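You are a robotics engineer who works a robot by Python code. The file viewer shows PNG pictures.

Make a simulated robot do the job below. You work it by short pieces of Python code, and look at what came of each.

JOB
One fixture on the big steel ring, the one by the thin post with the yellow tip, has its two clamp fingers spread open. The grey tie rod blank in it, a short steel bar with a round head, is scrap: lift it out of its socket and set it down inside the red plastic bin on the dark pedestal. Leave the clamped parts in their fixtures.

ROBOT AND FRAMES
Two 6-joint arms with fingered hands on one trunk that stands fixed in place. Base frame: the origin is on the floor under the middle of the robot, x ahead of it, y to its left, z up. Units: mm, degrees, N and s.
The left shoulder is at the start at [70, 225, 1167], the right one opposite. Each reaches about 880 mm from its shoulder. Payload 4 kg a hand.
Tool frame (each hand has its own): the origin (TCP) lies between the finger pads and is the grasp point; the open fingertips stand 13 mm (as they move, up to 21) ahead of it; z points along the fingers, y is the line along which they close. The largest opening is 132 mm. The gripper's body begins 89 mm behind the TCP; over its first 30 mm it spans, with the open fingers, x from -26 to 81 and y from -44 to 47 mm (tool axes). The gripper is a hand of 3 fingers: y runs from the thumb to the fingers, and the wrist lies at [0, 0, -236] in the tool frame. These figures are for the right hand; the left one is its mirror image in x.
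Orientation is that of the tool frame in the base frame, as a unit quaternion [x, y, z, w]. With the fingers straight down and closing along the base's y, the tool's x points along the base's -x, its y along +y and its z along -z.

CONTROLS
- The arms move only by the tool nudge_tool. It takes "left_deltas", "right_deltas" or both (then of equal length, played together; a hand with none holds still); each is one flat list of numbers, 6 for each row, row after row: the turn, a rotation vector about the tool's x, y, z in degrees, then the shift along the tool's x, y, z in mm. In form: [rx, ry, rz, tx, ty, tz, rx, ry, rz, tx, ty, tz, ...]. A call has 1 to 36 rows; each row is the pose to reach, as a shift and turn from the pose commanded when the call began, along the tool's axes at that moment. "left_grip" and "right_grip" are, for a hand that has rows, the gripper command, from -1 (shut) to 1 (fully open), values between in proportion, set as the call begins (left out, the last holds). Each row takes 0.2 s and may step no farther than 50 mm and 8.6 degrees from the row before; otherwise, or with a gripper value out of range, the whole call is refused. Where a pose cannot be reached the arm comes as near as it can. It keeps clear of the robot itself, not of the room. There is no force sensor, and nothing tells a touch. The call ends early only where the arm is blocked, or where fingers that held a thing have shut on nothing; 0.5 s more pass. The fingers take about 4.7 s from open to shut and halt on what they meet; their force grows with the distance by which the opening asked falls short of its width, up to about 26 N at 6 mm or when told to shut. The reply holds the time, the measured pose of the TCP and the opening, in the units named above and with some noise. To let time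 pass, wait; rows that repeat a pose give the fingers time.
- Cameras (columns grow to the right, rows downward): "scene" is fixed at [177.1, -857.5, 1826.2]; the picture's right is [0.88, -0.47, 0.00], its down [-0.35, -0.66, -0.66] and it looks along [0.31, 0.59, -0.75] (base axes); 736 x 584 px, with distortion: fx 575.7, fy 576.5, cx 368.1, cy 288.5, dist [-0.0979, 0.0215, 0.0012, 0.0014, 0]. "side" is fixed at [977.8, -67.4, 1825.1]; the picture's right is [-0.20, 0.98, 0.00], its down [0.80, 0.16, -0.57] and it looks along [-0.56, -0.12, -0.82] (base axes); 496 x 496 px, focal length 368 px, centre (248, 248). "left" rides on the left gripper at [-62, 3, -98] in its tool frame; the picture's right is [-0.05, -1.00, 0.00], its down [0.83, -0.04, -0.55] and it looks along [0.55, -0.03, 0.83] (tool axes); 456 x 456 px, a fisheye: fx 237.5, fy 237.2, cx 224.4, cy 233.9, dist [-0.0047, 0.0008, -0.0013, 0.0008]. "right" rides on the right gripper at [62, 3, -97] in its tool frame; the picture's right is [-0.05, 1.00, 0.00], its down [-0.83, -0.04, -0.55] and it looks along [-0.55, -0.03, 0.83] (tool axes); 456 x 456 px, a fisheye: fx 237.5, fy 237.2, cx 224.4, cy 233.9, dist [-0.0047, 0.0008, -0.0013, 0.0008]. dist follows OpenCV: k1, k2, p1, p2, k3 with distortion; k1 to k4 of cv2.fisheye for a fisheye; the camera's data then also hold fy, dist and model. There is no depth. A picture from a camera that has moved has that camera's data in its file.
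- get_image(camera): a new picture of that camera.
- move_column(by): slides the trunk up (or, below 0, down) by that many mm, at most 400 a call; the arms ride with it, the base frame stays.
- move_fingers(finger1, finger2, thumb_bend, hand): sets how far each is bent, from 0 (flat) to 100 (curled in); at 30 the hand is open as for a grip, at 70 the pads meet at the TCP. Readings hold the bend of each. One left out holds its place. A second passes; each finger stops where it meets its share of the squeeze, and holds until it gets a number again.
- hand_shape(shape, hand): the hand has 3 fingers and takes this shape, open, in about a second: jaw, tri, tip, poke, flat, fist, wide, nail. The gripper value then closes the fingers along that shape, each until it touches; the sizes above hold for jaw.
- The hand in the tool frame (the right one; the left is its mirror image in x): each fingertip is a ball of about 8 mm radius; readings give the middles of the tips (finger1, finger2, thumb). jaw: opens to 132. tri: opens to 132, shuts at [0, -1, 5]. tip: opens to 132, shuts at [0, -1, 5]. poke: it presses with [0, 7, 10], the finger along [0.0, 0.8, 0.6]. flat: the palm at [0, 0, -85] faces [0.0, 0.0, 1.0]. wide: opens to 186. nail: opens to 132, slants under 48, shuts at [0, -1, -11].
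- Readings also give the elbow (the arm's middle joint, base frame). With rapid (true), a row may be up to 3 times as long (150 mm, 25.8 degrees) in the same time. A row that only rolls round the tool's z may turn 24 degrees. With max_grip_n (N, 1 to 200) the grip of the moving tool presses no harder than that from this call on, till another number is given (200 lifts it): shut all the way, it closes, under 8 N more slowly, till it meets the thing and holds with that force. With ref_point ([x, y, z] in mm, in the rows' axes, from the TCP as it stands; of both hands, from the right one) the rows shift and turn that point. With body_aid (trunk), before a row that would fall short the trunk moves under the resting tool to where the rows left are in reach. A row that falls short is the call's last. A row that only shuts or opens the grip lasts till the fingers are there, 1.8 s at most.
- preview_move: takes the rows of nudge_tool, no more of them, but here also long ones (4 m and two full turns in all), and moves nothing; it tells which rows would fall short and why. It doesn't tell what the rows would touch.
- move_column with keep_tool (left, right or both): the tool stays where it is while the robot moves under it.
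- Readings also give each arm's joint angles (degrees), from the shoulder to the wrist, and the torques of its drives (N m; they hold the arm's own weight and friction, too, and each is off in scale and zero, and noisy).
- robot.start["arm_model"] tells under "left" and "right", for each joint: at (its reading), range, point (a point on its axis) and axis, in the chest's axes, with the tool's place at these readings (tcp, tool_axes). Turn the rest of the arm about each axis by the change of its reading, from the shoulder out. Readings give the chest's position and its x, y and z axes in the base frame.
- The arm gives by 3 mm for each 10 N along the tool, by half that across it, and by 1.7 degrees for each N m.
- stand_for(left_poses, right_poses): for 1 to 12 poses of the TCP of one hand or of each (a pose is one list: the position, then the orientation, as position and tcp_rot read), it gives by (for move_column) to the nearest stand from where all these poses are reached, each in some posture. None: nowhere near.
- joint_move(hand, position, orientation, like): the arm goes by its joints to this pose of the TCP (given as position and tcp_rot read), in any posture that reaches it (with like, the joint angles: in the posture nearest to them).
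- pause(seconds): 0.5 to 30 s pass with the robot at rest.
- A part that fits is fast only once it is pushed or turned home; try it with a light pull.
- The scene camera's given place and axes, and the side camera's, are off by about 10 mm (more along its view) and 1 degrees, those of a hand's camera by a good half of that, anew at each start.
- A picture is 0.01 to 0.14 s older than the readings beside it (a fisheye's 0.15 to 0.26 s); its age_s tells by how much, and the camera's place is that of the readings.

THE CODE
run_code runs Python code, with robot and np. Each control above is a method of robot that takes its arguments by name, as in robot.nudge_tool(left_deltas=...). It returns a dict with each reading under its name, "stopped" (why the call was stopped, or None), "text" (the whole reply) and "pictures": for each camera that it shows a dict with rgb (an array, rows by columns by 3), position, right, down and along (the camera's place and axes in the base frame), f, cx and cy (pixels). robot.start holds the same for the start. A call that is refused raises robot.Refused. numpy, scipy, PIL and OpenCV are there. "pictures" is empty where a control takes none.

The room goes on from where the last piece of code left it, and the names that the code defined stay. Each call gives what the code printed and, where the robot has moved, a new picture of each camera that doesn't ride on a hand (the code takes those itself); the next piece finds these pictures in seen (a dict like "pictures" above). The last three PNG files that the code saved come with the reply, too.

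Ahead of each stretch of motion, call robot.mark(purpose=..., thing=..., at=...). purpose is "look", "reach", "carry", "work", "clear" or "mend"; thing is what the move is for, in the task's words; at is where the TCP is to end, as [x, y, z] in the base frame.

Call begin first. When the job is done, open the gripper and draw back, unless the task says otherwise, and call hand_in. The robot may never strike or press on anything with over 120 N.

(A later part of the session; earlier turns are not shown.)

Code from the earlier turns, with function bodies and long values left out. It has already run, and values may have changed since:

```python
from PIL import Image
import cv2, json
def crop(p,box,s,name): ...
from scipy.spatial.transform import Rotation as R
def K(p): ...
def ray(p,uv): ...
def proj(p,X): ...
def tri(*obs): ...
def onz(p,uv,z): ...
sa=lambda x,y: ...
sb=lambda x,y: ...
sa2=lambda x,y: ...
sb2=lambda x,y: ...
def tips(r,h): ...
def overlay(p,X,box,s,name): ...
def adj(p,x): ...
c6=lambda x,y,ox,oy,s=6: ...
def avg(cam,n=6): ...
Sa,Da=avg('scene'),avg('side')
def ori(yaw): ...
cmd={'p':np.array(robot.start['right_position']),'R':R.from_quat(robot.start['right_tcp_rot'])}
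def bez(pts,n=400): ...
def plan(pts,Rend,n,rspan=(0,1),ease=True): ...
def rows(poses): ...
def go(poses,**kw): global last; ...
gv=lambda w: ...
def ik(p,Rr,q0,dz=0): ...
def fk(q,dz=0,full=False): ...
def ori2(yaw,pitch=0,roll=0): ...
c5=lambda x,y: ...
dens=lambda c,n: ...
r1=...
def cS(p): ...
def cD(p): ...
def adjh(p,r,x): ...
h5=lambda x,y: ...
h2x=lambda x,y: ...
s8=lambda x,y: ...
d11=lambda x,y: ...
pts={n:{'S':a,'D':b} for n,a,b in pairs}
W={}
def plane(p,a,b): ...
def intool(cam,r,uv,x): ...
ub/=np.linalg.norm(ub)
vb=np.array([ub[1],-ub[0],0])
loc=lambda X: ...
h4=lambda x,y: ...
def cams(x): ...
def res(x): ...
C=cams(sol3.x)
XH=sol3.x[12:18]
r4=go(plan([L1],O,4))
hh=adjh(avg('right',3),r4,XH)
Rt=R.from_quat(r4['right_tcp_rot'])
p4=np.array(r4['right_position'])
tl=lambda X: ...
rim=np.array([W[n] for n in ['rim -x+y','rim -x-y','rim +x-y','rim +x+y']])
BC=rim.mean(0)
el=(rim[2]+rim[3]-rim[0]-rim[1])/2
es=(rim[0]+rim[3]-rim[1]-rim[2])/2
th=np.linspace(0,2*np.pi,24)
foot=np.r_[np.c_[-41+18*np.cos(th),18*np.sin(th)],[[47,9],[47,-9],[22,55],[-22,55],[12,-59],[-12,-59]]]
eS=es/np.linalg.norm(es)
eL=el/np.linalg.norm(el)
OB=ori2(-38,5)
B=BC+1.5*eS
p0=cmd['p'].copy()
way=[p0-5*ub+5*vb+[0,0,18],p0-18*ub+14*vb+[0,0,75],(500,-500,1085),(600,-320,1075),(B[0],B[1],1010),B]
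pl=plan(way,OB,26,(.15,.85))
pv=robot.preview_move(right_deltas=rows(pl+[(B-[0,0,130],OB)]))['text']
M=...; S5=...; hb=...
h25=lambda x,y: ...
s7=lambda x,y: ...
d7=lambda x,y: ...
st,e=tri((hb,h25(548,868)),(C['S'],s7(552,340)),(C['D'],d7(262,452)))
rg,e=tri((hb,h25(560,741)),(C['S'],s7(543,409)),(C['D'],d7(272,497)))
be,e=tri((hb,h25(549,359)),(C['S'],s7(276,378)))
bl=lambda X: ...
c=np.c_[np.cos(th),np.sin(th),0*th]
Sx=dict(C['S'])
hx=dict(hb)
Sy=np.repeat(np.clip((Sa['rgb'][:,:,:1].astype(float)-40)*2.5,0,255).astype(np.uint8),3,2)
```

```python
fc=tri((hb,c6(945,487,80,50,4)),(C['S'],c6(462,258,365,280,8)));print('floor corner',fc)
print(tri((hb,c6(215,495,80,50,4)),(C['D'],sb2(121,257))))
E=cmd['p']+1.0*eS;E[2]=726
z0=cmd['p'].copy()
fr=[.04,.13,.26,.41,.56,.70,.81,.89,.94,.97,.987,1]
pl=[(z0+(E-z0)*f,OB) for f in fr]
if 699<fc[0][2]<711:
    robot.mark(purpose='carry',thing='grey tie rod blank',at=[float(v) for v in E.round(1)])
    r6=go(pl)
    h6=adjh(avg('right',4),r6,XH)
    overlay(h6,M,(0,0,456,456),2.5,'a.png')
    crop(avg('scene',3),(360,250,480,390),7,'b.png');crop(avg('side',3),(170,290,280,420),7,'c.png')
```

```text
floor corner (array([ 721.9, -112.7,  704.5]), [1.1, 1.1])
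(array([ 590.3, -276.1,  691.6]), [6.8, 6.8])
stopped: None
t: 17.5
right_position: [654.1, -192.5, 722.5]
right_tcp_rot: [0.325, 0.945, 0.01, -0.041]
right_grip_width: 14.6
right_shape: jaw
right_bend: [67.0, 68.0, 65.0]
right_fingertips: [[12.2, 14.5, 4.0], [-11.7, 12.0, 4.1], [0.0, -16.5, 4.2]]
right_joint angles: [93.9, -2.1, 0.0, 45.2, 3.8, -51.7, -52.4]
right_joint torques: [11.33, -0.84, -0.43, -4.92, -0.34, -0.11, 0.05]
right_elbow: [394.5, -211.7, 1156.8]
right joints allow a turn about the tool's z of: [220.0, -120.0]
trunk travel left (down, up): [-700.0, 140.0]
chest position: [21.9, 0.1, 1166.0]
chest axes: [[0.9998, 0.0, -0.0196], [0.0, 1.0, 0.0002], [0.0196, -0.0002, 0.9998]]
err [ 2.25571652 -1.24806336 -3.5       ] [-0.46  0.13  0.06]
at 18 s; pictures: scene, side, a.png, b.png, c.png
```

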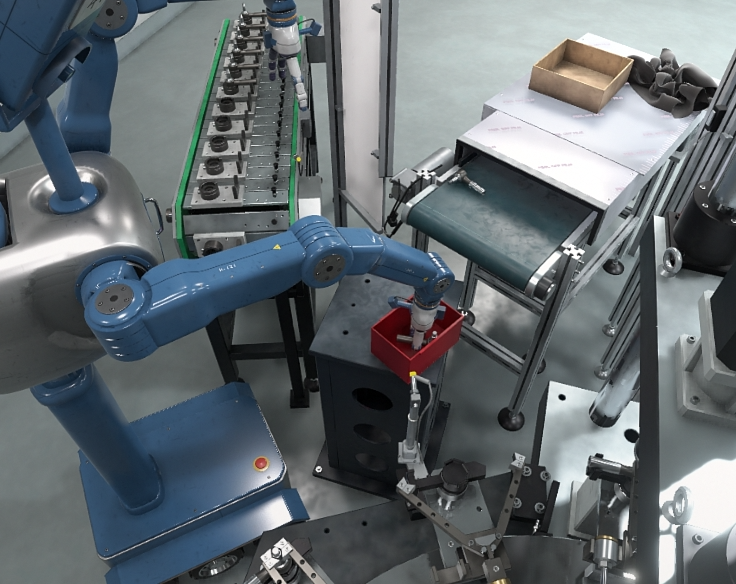

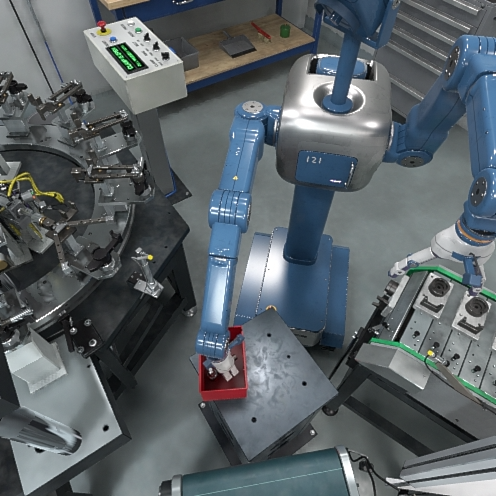

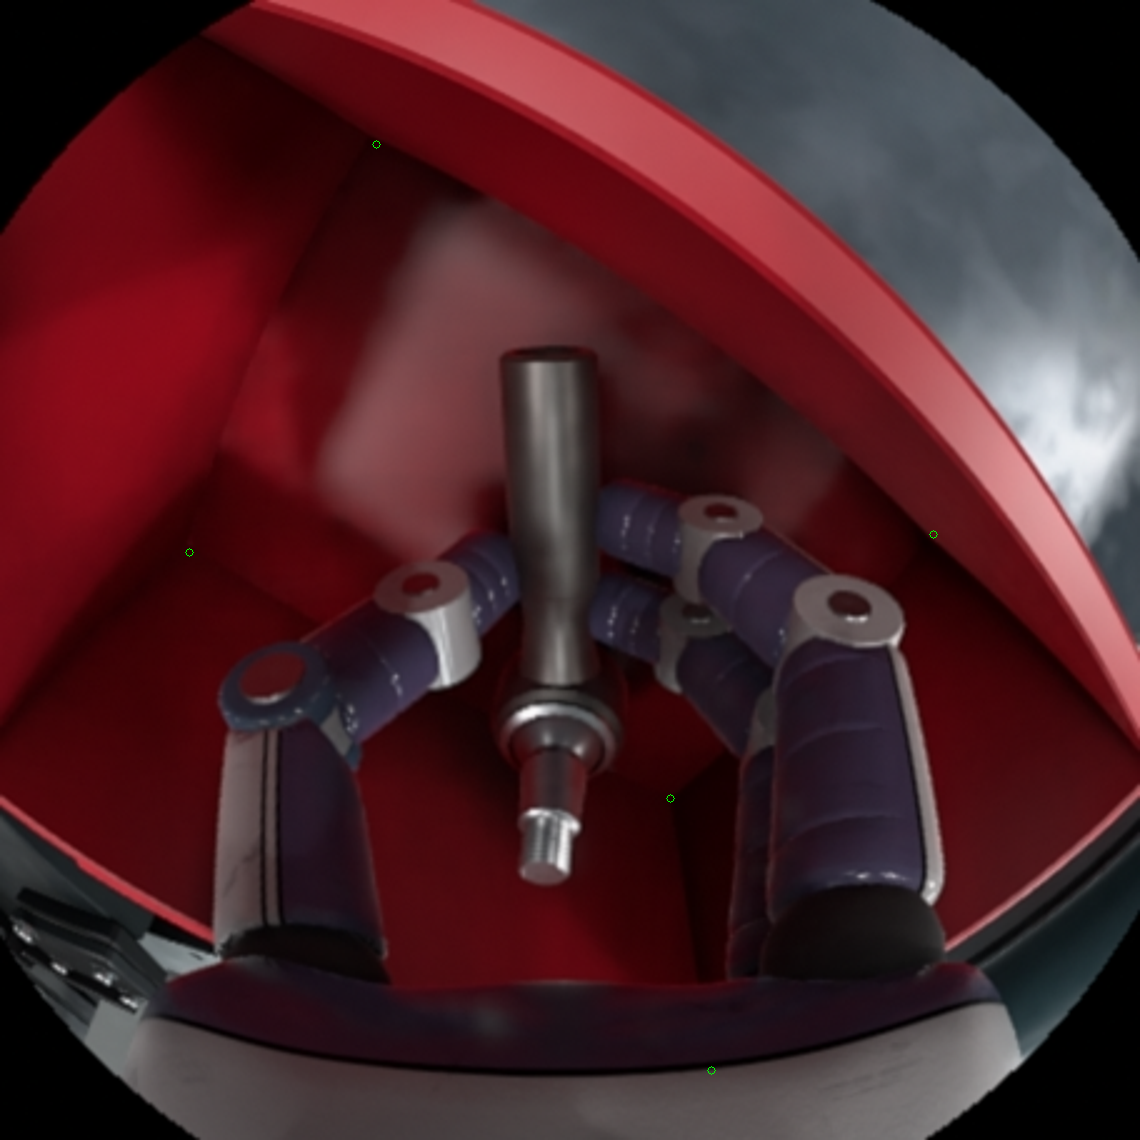

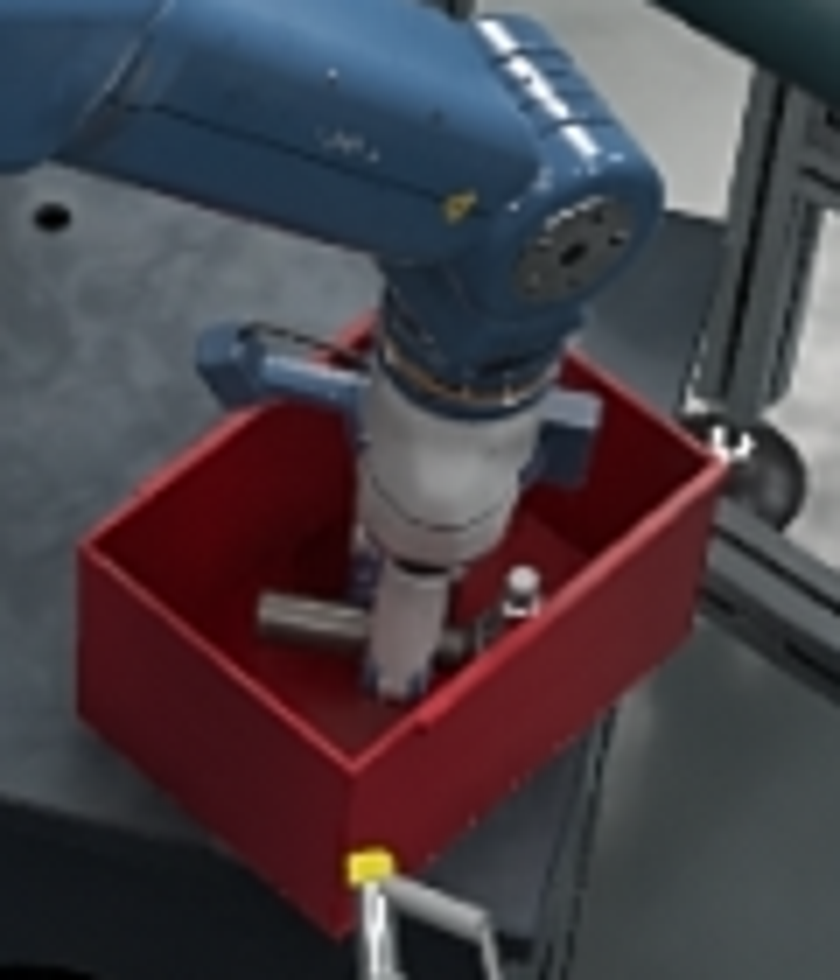

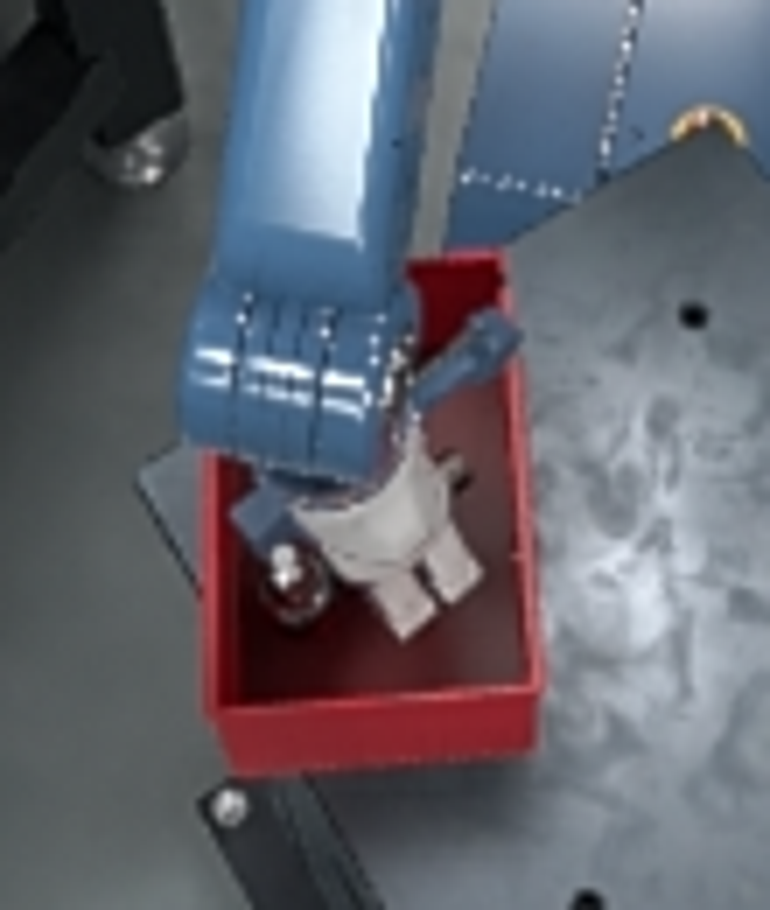

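```python
E2=cmd['p']-[0,0,3]
robot.mark(purpose='carry',thing='grey tie rod blank',at=[float(v) for v in E2.round(1)])
r7=go([(cmd['p']-[0,0,1.7],OB),(E2,OB)])
h7=adjh(avg('right',4),r7,XH)
im=Image.new('RGB',(1200,1000))
for i,h in enumerate([hb,h6,h7]): im.paste(Image.fromarray(h['rgb']).crop((170,120,270,370)).resize((400,1000),Image.BICUBIC),(400*i,0))
im.save('a.png')
```

```text
stopped: None
t: 18.8
right_position: [652.3, -193.6, 719.6]
right_tcp_rot: [0.325, 0.945, 0.012, -0.043]
right_grip_width: 14.6
right_shape: jaw
right_bend: [67.0, 68.0, 65.0]
right_fingertips: [[12.2, 14.5, 4.0], [-11.7, 12.0, 4.1], [0.0, -16.5, 4.2]]
right_joint angles: [93.3, -2.1, 0.0, 44.6, 3.9, -51.8, -52.5]
right_joint torques: [10.57, -1.02, -0.59, -5.31, -0.55, -0.04, -0.09]
right_elbow: [396.0, -214.1, 1155.3]
right joints allow a turn about the tool's z of: [220.0, -120.0]
trunk travel left (down, up): [-700.0, 140.0]
chest position: [21.9, 0.2, 1166.0]
chest axes: [[0.9998, 0.0, -0.0196], [0.0, 1.0, 0.0001], [0.0196, -0.0001, 0.9998]]
err [ 0.45571652 -2.34806336 -3.4       ] [-0.17  0.27  0.06]
at 19 s; pictures: scene, side, a.png
```

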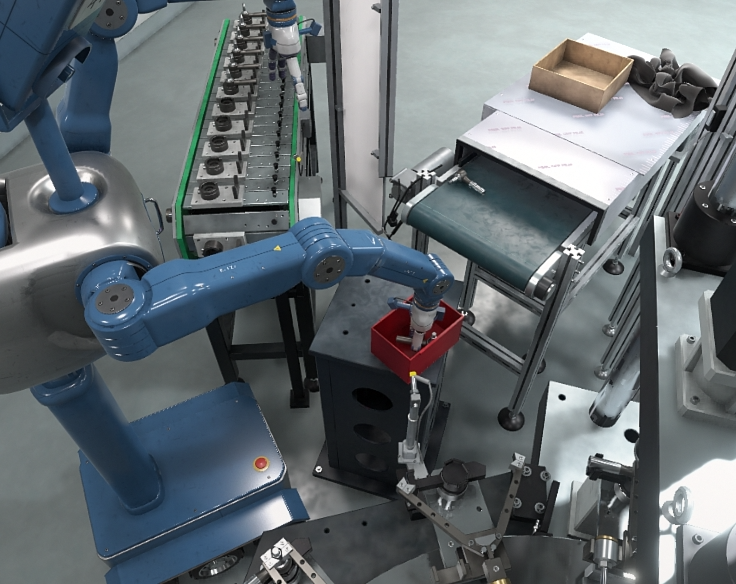

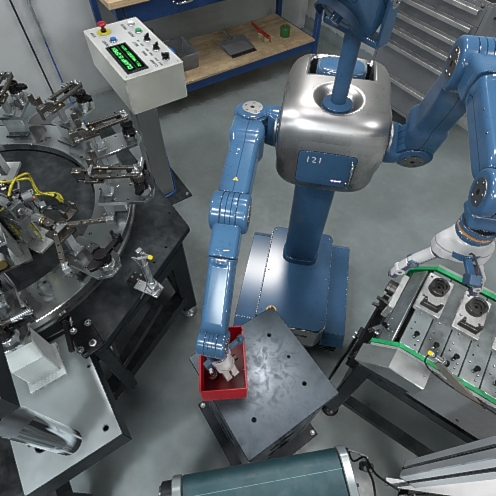

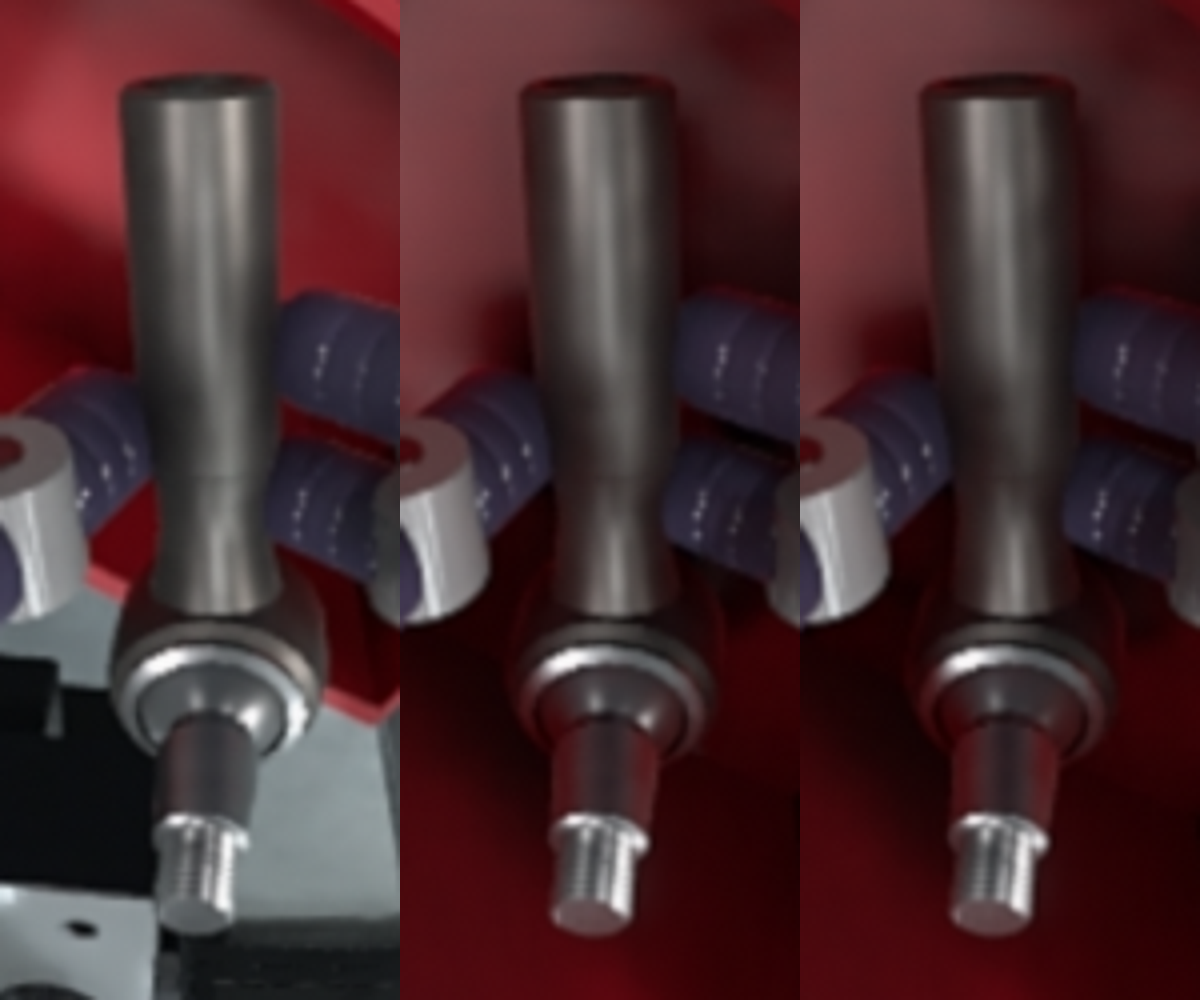

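```python
h7=adjh(avg('right',10),r7,XH)
def enh(p,lo,hi): return np.repeat(np.clip((cv2.GaussianBlur(p['rgb'][:,:,0].astype(float),(0,0),.6)[:,:,None]-lo)*255/(hi-lo),0,255).astype(np.uint8),3,2)
crop(enh(h7,25,110),(0,0,456,456),2.5,'a.png')
crop(enh(hb,50,150),(80,50,370,260),4,'b.png')
S7=avg('scene',4);D7=avg('side',4)
crop(S7,(360,250,480,390),7,'c.png')
```

```text
at 19 s; pictures: a.png, b.png, c.png
```

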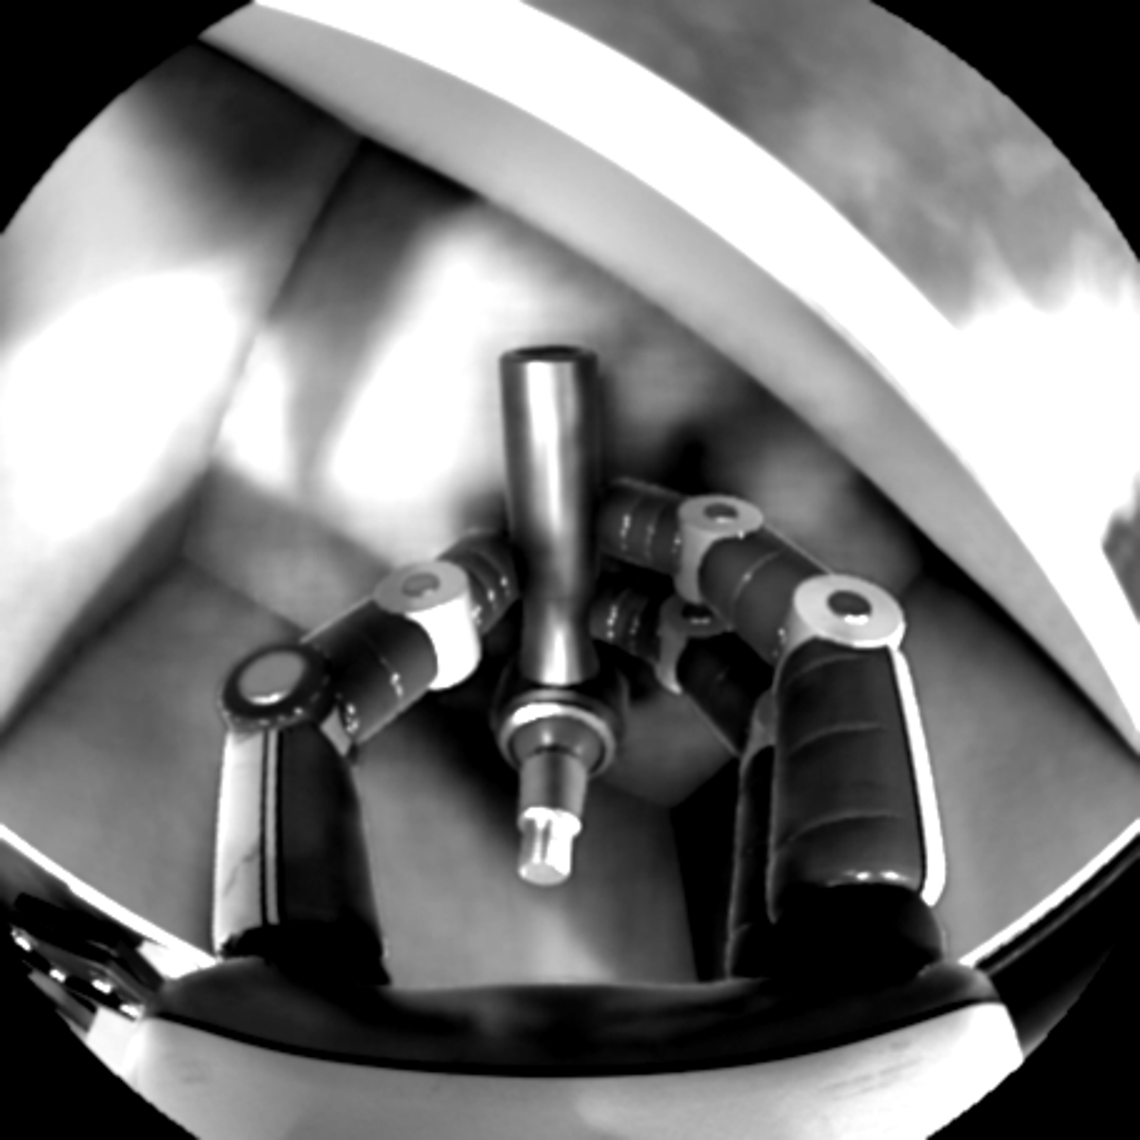

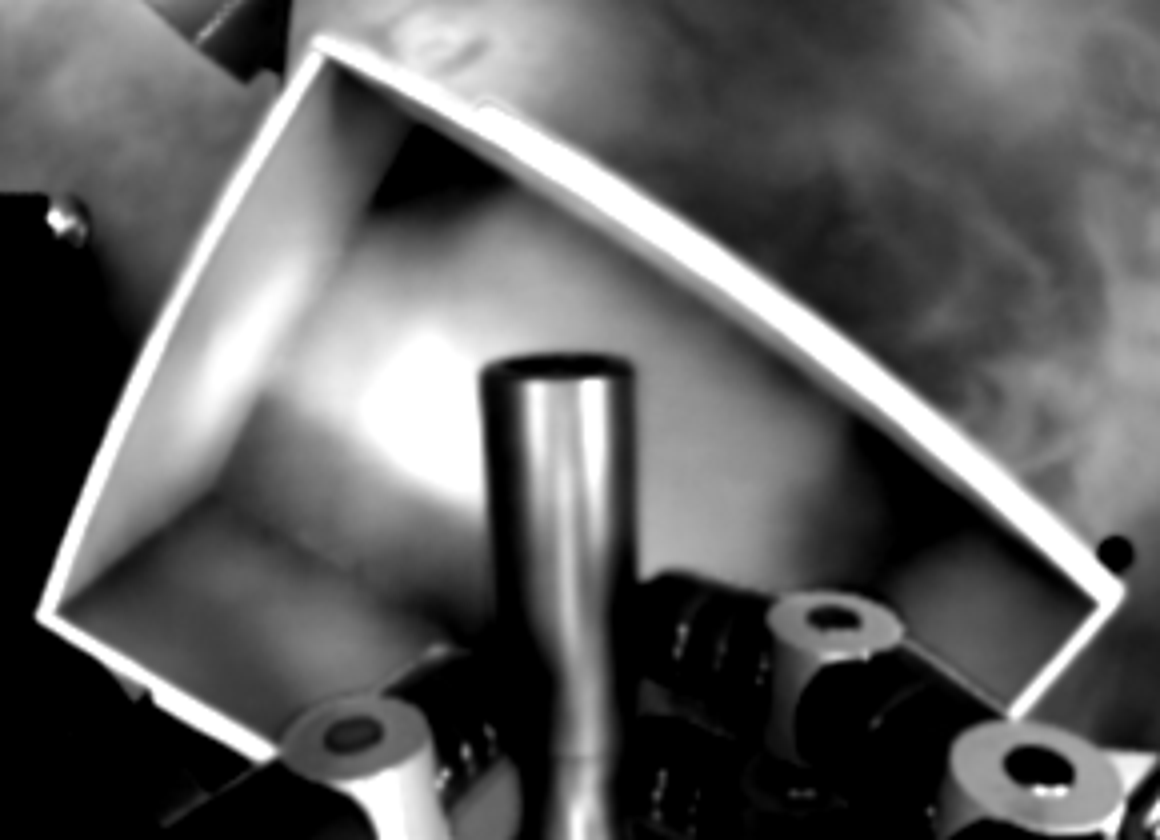

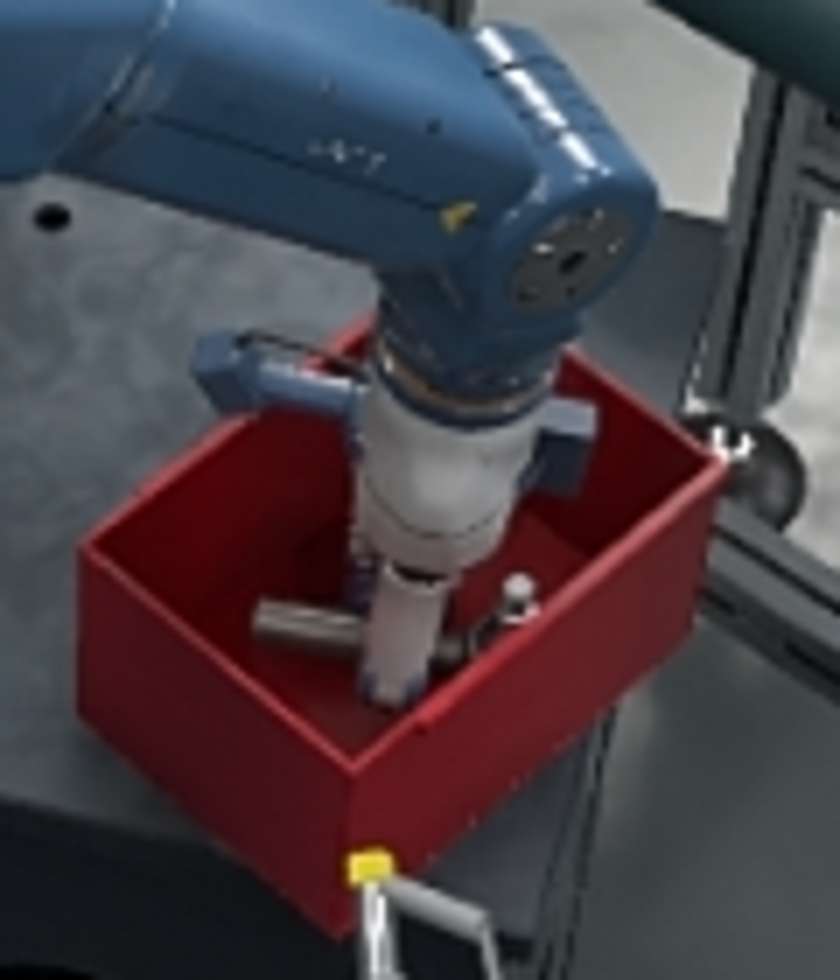

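```python
b4=lambda x,y:c6(x,y,80,50,4)
for n,obs in [('-x-y',[(h7,h25(182,556)),(hb,b4(214,491))]),('-x+y',[(h7,h25(362,137)),(hb,b4(420,126))]),('+x+y',[(h7,h25(942,556)),(hb,b4(950,492)),(C['S'],c6(462,258,365,280,8))])]:
    X,e=tri(*obs);print(n,X,bl(X),e)
for z in [696,700,704]:
    print(z,[bl(onz(h7,h25(*a),z))[:2] for a in [(362,137),(182,556),(670,808),(942,556)]],[bl(onz(hb,b4(*a),z))[:2] for a in [(420,126),(214,491),(950,492)]])
print('rim inner',[bl(onz(hb,b4(*a),799))[:2] for a in [(326,58),(58,611),(1098,603)]])
print('stud',tri((h7,h25(545,869)),(C['S'],s7(517,586))),'bar',tri((h7,h25(549,359)),(C['S'],s7(259,608))))
```

```text
-x-y [ 586.5 -272.7  708.4] [-85.7 -57.4 708.4] [0.8, 0.8]
-x+y [ 551.9 -161.2  701.8] [-86.9  59.4 701.8] [0.3, 0.3]
+x+y [ 722.5 -113.2  706.6] [ 90.3  59.5 706.6] [0.8, 0.8, 0.7]
696 [array([-89.5,  59.5]), array([-90.6, -68.5]), array([ 94.3, -66.6]), array([101.3,  60. ])] [array([-88.1,  59.8]), array([-89.3, -62.4]), array([95. , 60.6])]
700 [array([-87.7,  59.3]), array([-88.8, -65.1]), array([ 90.8, -63.2]), array([97.4, 59.7])] [array([-87.3,  59.8]), array([-88.4, -60.6]), array([93.1, 60.5])]
704 [array([-85.9,  59. ]), array([-87. , -61.5]), array([ 87.3, -59.8]), array([93.7, 59.4])] [array([-86.4,  59.7]), array([-87.5, -58.9]), array([91.2, 60.4])]
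rim inner [array([-86.1,  59.5]), array([-87.2, -58.8]), array([87.8, 60.8])]
stud (array([ 683.5, -220.7,  767.1]), [0.9, 0.9]) bar (array([ 618.2, -163.5,  725.7]), [0.1, 0.1])
at 19 s; pictures: none, as the robot has not moved
```

```python
robot.mark(purpose='clear',thing='grey tie rod blank',at=[float(v) for v in E2.round(1)])
r8=go([(E2,OB)],right_grip=gv(34))
h8=adjh(avg('right',3),r8,XH)
crop(h8,(0,0,456,456),2,'a.png');crop(avg('side',3),(170,290,280,420),7,'b.png')
```

```text
stopped: None
t: 20.2
right_position: [655.2, -191.5, 720.2]
right_tcp_rot: [0.326, 0.944, 0.01, -0.043]
right_grip_width: 34.5
right_shape: jaw
right_bend: [60.0, 60.0, 60.0]
right_fingertips: [[12.1, 25.8, 3.9], [-12.3, 24.7, 4.2], [-0.2, -25.7, 3.8]]
right_joint angles: [92.5, -2.2, 0.0, 42.9, 3.6, -52.9, -52.1]
right_joint torques: [9.41, -1.31, -0.06, -3.54, -0.23, -0.1, -0.06]
right_elbow: [392.7, -213.5, 1150.6]
right joints allow a turn about the tool's z of: [220.0, -120.0]
trunk travel left (down, up): [-700.0, 140.0]
chest position: [21.6, 0.3, 1166.0]
chest axes: [[0.9998, 0.0, -0.0193], [0.0, 1.0, 0.0], [0.0193, 0.0, 0.9998]]
err [ 3.35571652 -0.24806336 -2.8       ] [-0.39  0.35 -0.08]
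at 20 s; pictures: scene, side, a.png, b.png
```

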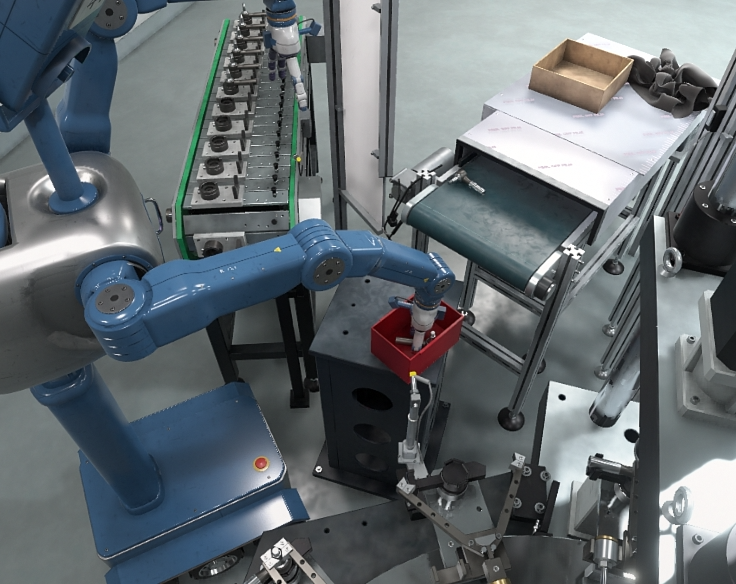

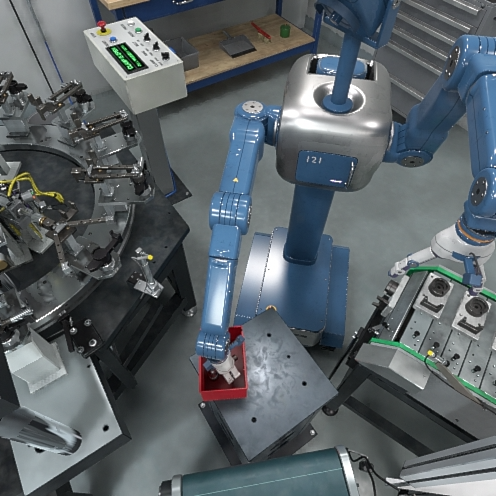

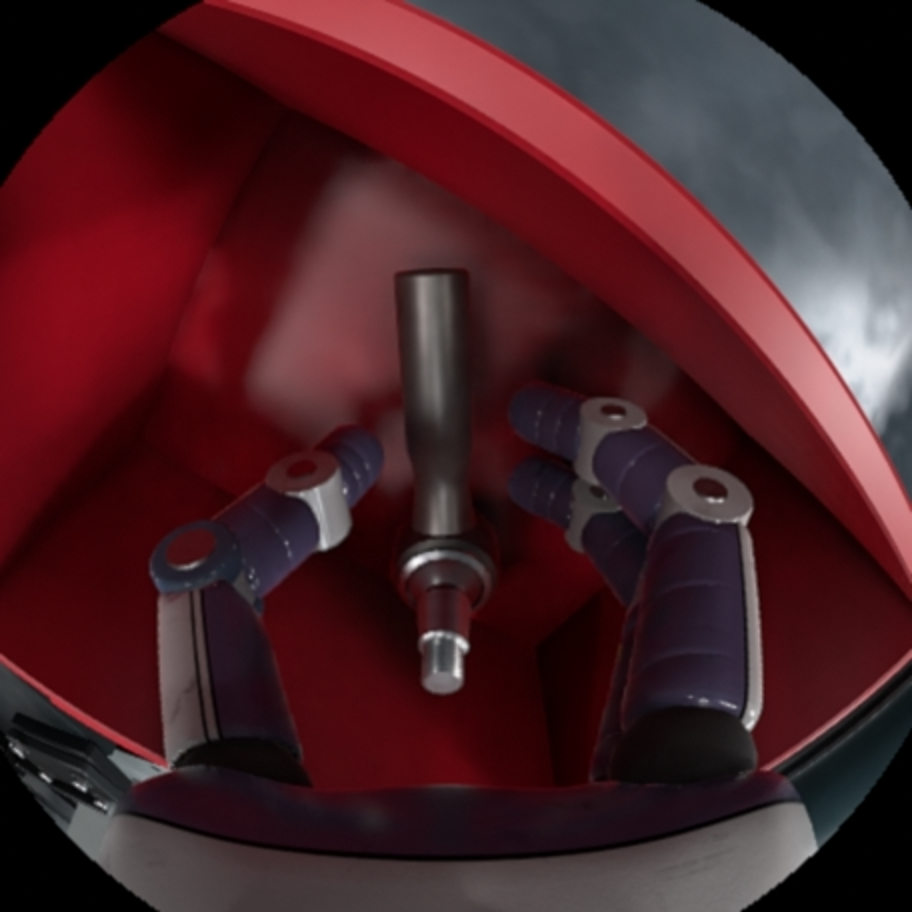

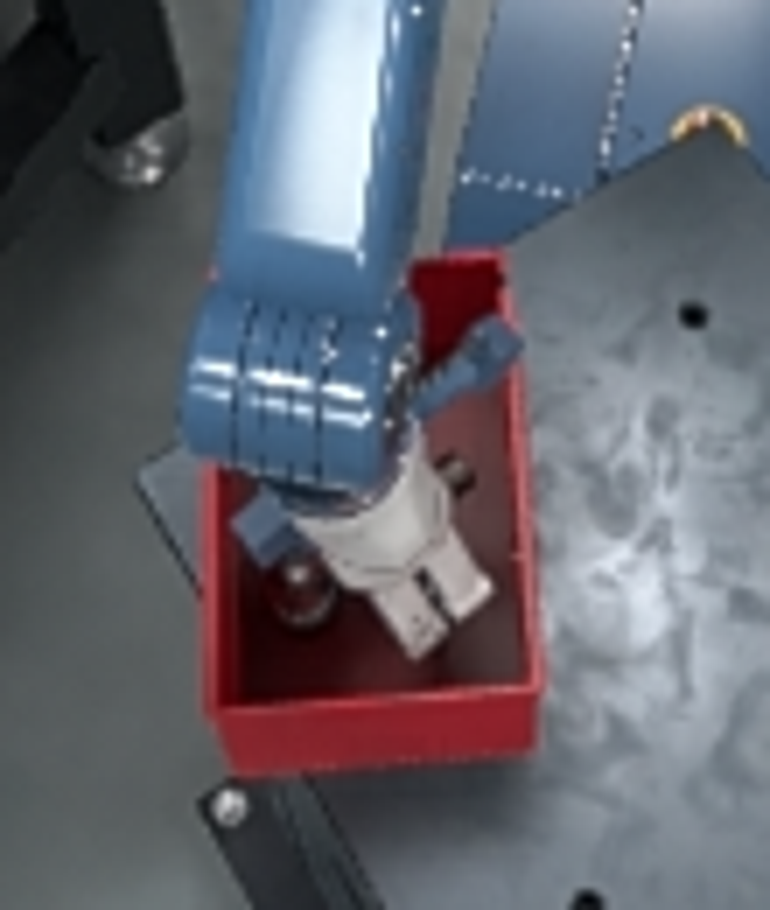

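```python
U=E2.copy();U[2]=835
U2=np.array([635,-195,970.])
robot.mark(purpose='clear',thing='grey tie rod blank',at=[float(v) for v in U2])
r9=go(plan([U],OB,7))
if not r9['stopped']:
    r10=go(plan([U2],OB,12),right_grip=1)
hf=avg('right',3);Sf=avg('scene',4);Df=avg('side',4)
crop(hf,(0,0,456,456),2,'a.png')
im=Image.new('RGB',(1400,1050))
for i,p in enumerate([Sa,Sf]): im.paste(Image.fromarray(p['rgb']).crop((355,280,555,580)).resize((700,1050),Image.BICUBIC),(700*i,0))
im.save('b.png')
im=Image.new('RGB',(1560,1020))
for i,p in enumerate([Da,Df]): im.paste(Image.fromarray(p['rgb']).crop((0,70,260,410)).resize((780,1020),Image.BICUBIC),(780*i,0))
im.save('c.png')
```

```text
stopped: None
t: 22.2
right_position: [654.1, -191.3, 832.9]
right_tcp_rot: [0.327, 0.944, 0.011, -0.041]
right_grip_width: 34.5
right_shape: jaw
right_bend: [60.0, 60.0, 60.0]
right_fingertips: [[12.1, 25.8, 3.9], [-12.3, 24.7, 4.2], [-0.2, -25.7, 3.8]]
right_joint angles: [110.8, -2.6, 0.0, 58.9, 4.6, -54.8, -52.3]
right_joint torques: [9.25, -1.13, -1.27, -3.84, -0.39, -0.32, -0.11]
right_elbow: [379.2, -211.8, 1255.7]
right joints allow a turn about the tool's z of: [220.0, -120.0]
trunk travel left (down, up): [-700.0, 140.0]
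chest position: [21.6, 0.3, 1166.0]
chest axes: [[0.9998, 0.0, -0.0193], [0.0, 1.0, 0.0], [0.0193, 0.0, 0.9998]]
err [ 2.25571652 -0.04806336 -2.1       ] [-0.36  0.1  -0.2 ]
stopped: None
t: 25.2
right_position: [635.5, -194.1, 967.0]
right_tcp_rot: [0.327, 0.944, 0.01, -0.042]
right_grip_width: 131.9
right_shape: jaw
right_bend: [30.0, 30.0, 30.0]
right_fingertips: [[11.5, 73.9, 5.2], [-11.5, 73.9, 6.6], [-0.2, -74.4, 3.9]]
right_joint angles: [129.2, -2.4, 0.0, 68.9, 4.9, -63.3, -52.4]
right_joint torques: [7.06, 0.06, 0.23, -4.44, -0.36, -0.03, 0.02]
right_elbow: [340.2, -210.7, 1348.9]
right joints allow a turn about the tool's z of: [220.0, -120.0]
trunk travel left (down, up): [-700.0, 140.0]
chest position: [21.5, 0.3, 1166.0]
chest axes: [[0.9998, 0.0, -0.0192], [0.0, 1.0, 0.0], [0.0192, 0.0, 0.9998]]
err [ 0.5  0.9 -3. ] [-0.43  0.24 -0.19]
at 25 s; pictures: scene, side, a.png, b.png, c.png
```

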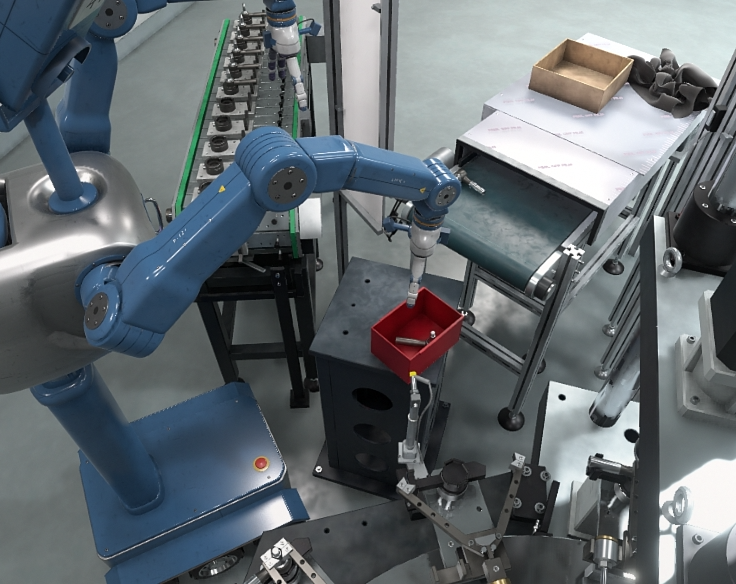

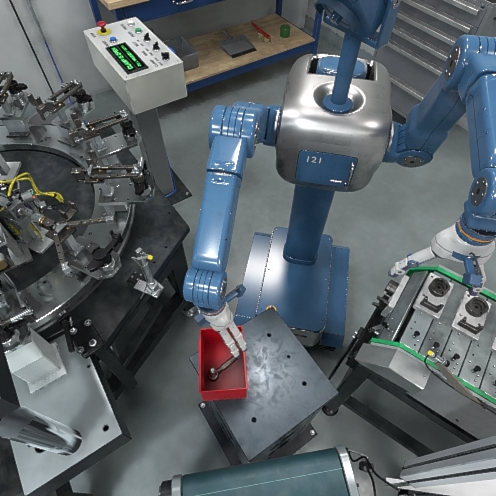

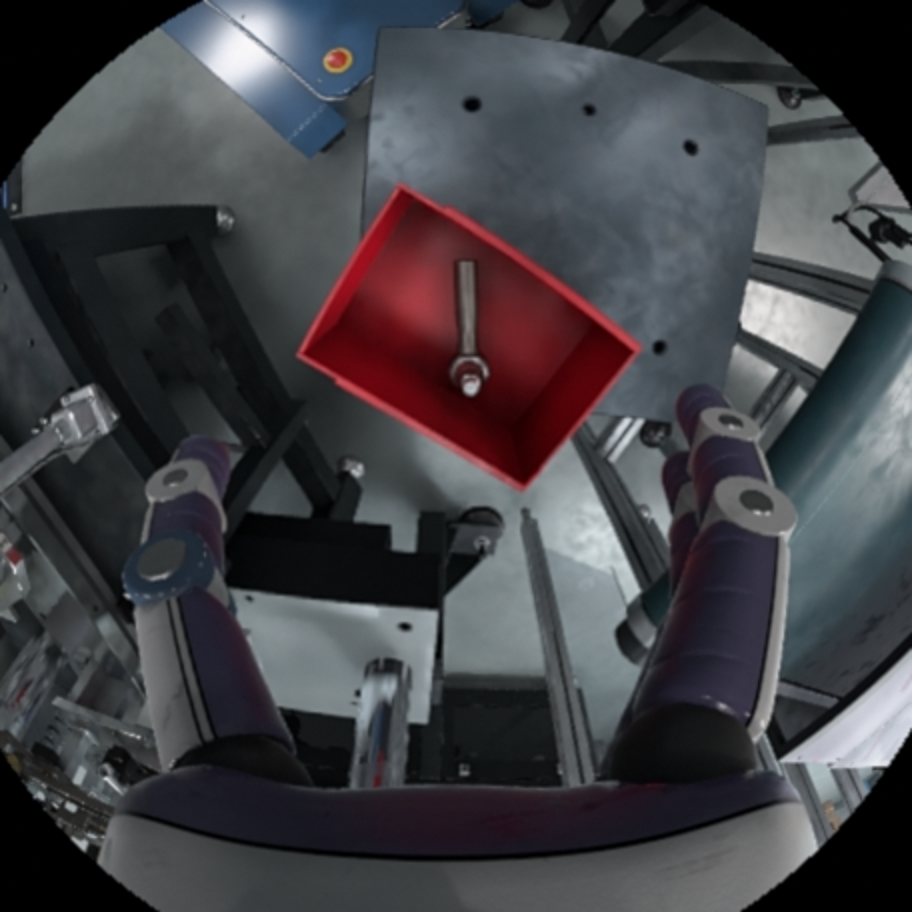

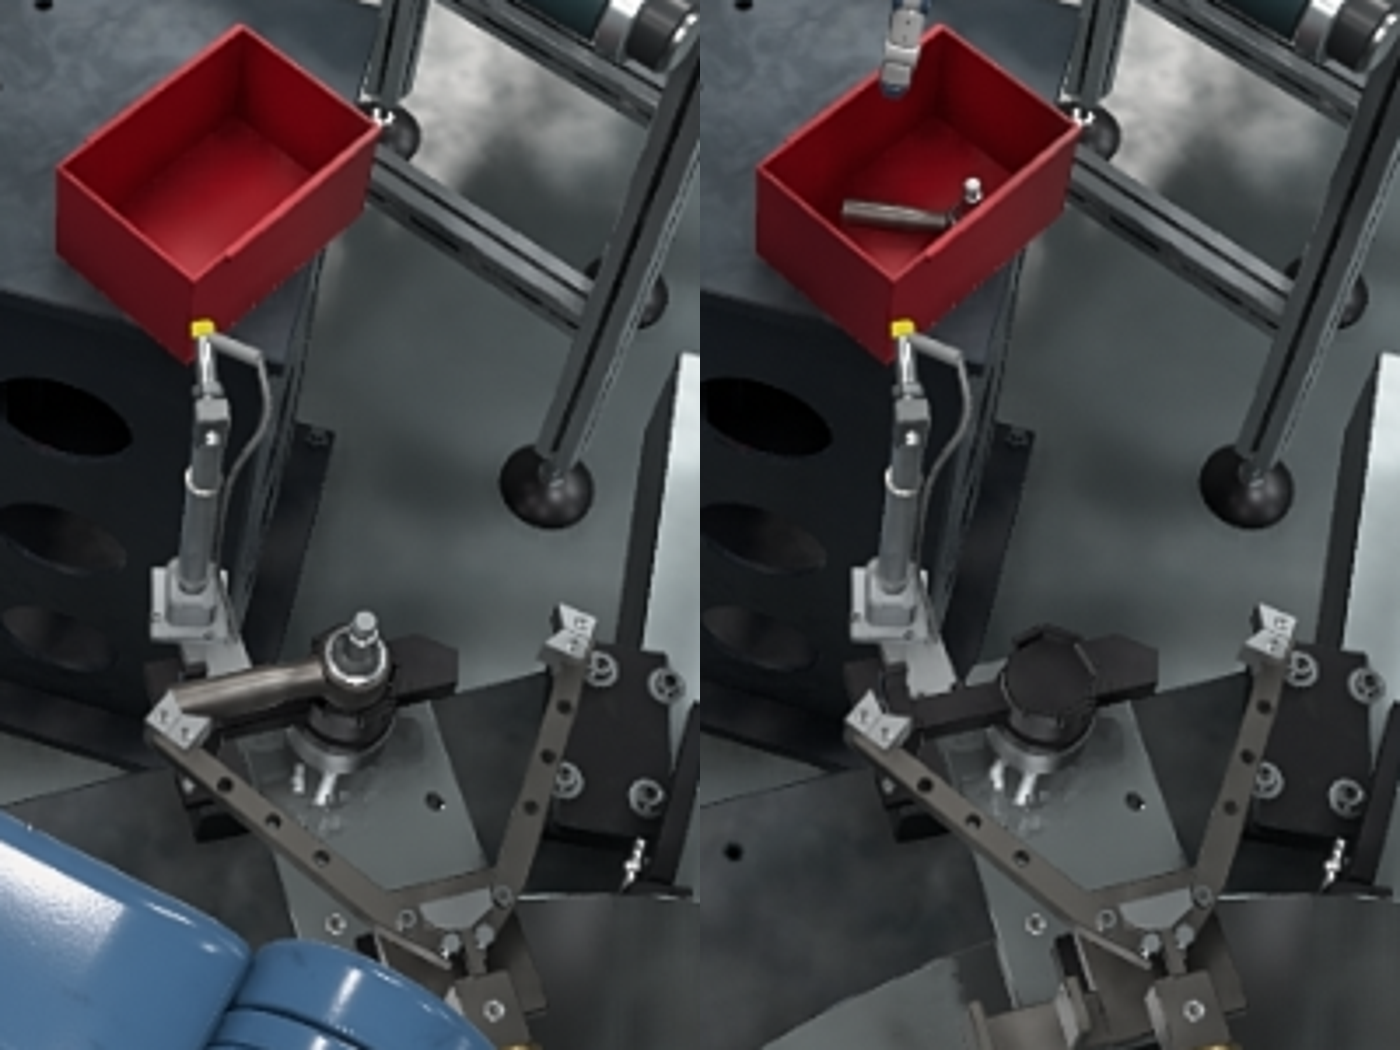

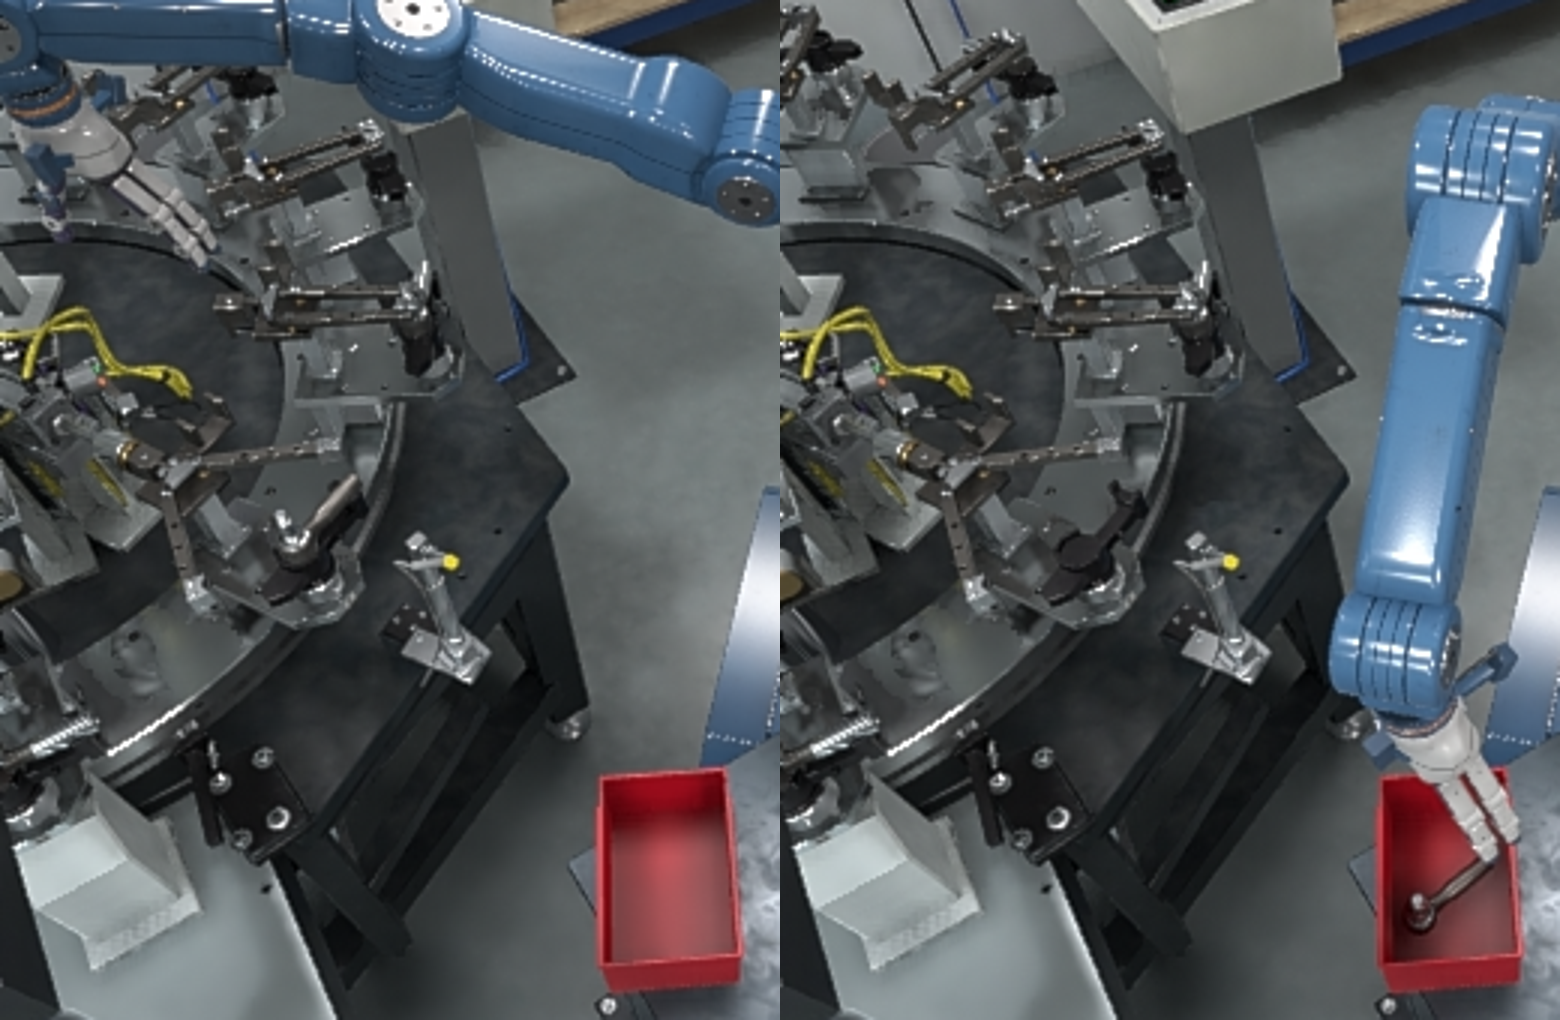

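Request:
hand_in()

```text
Handed in.
```

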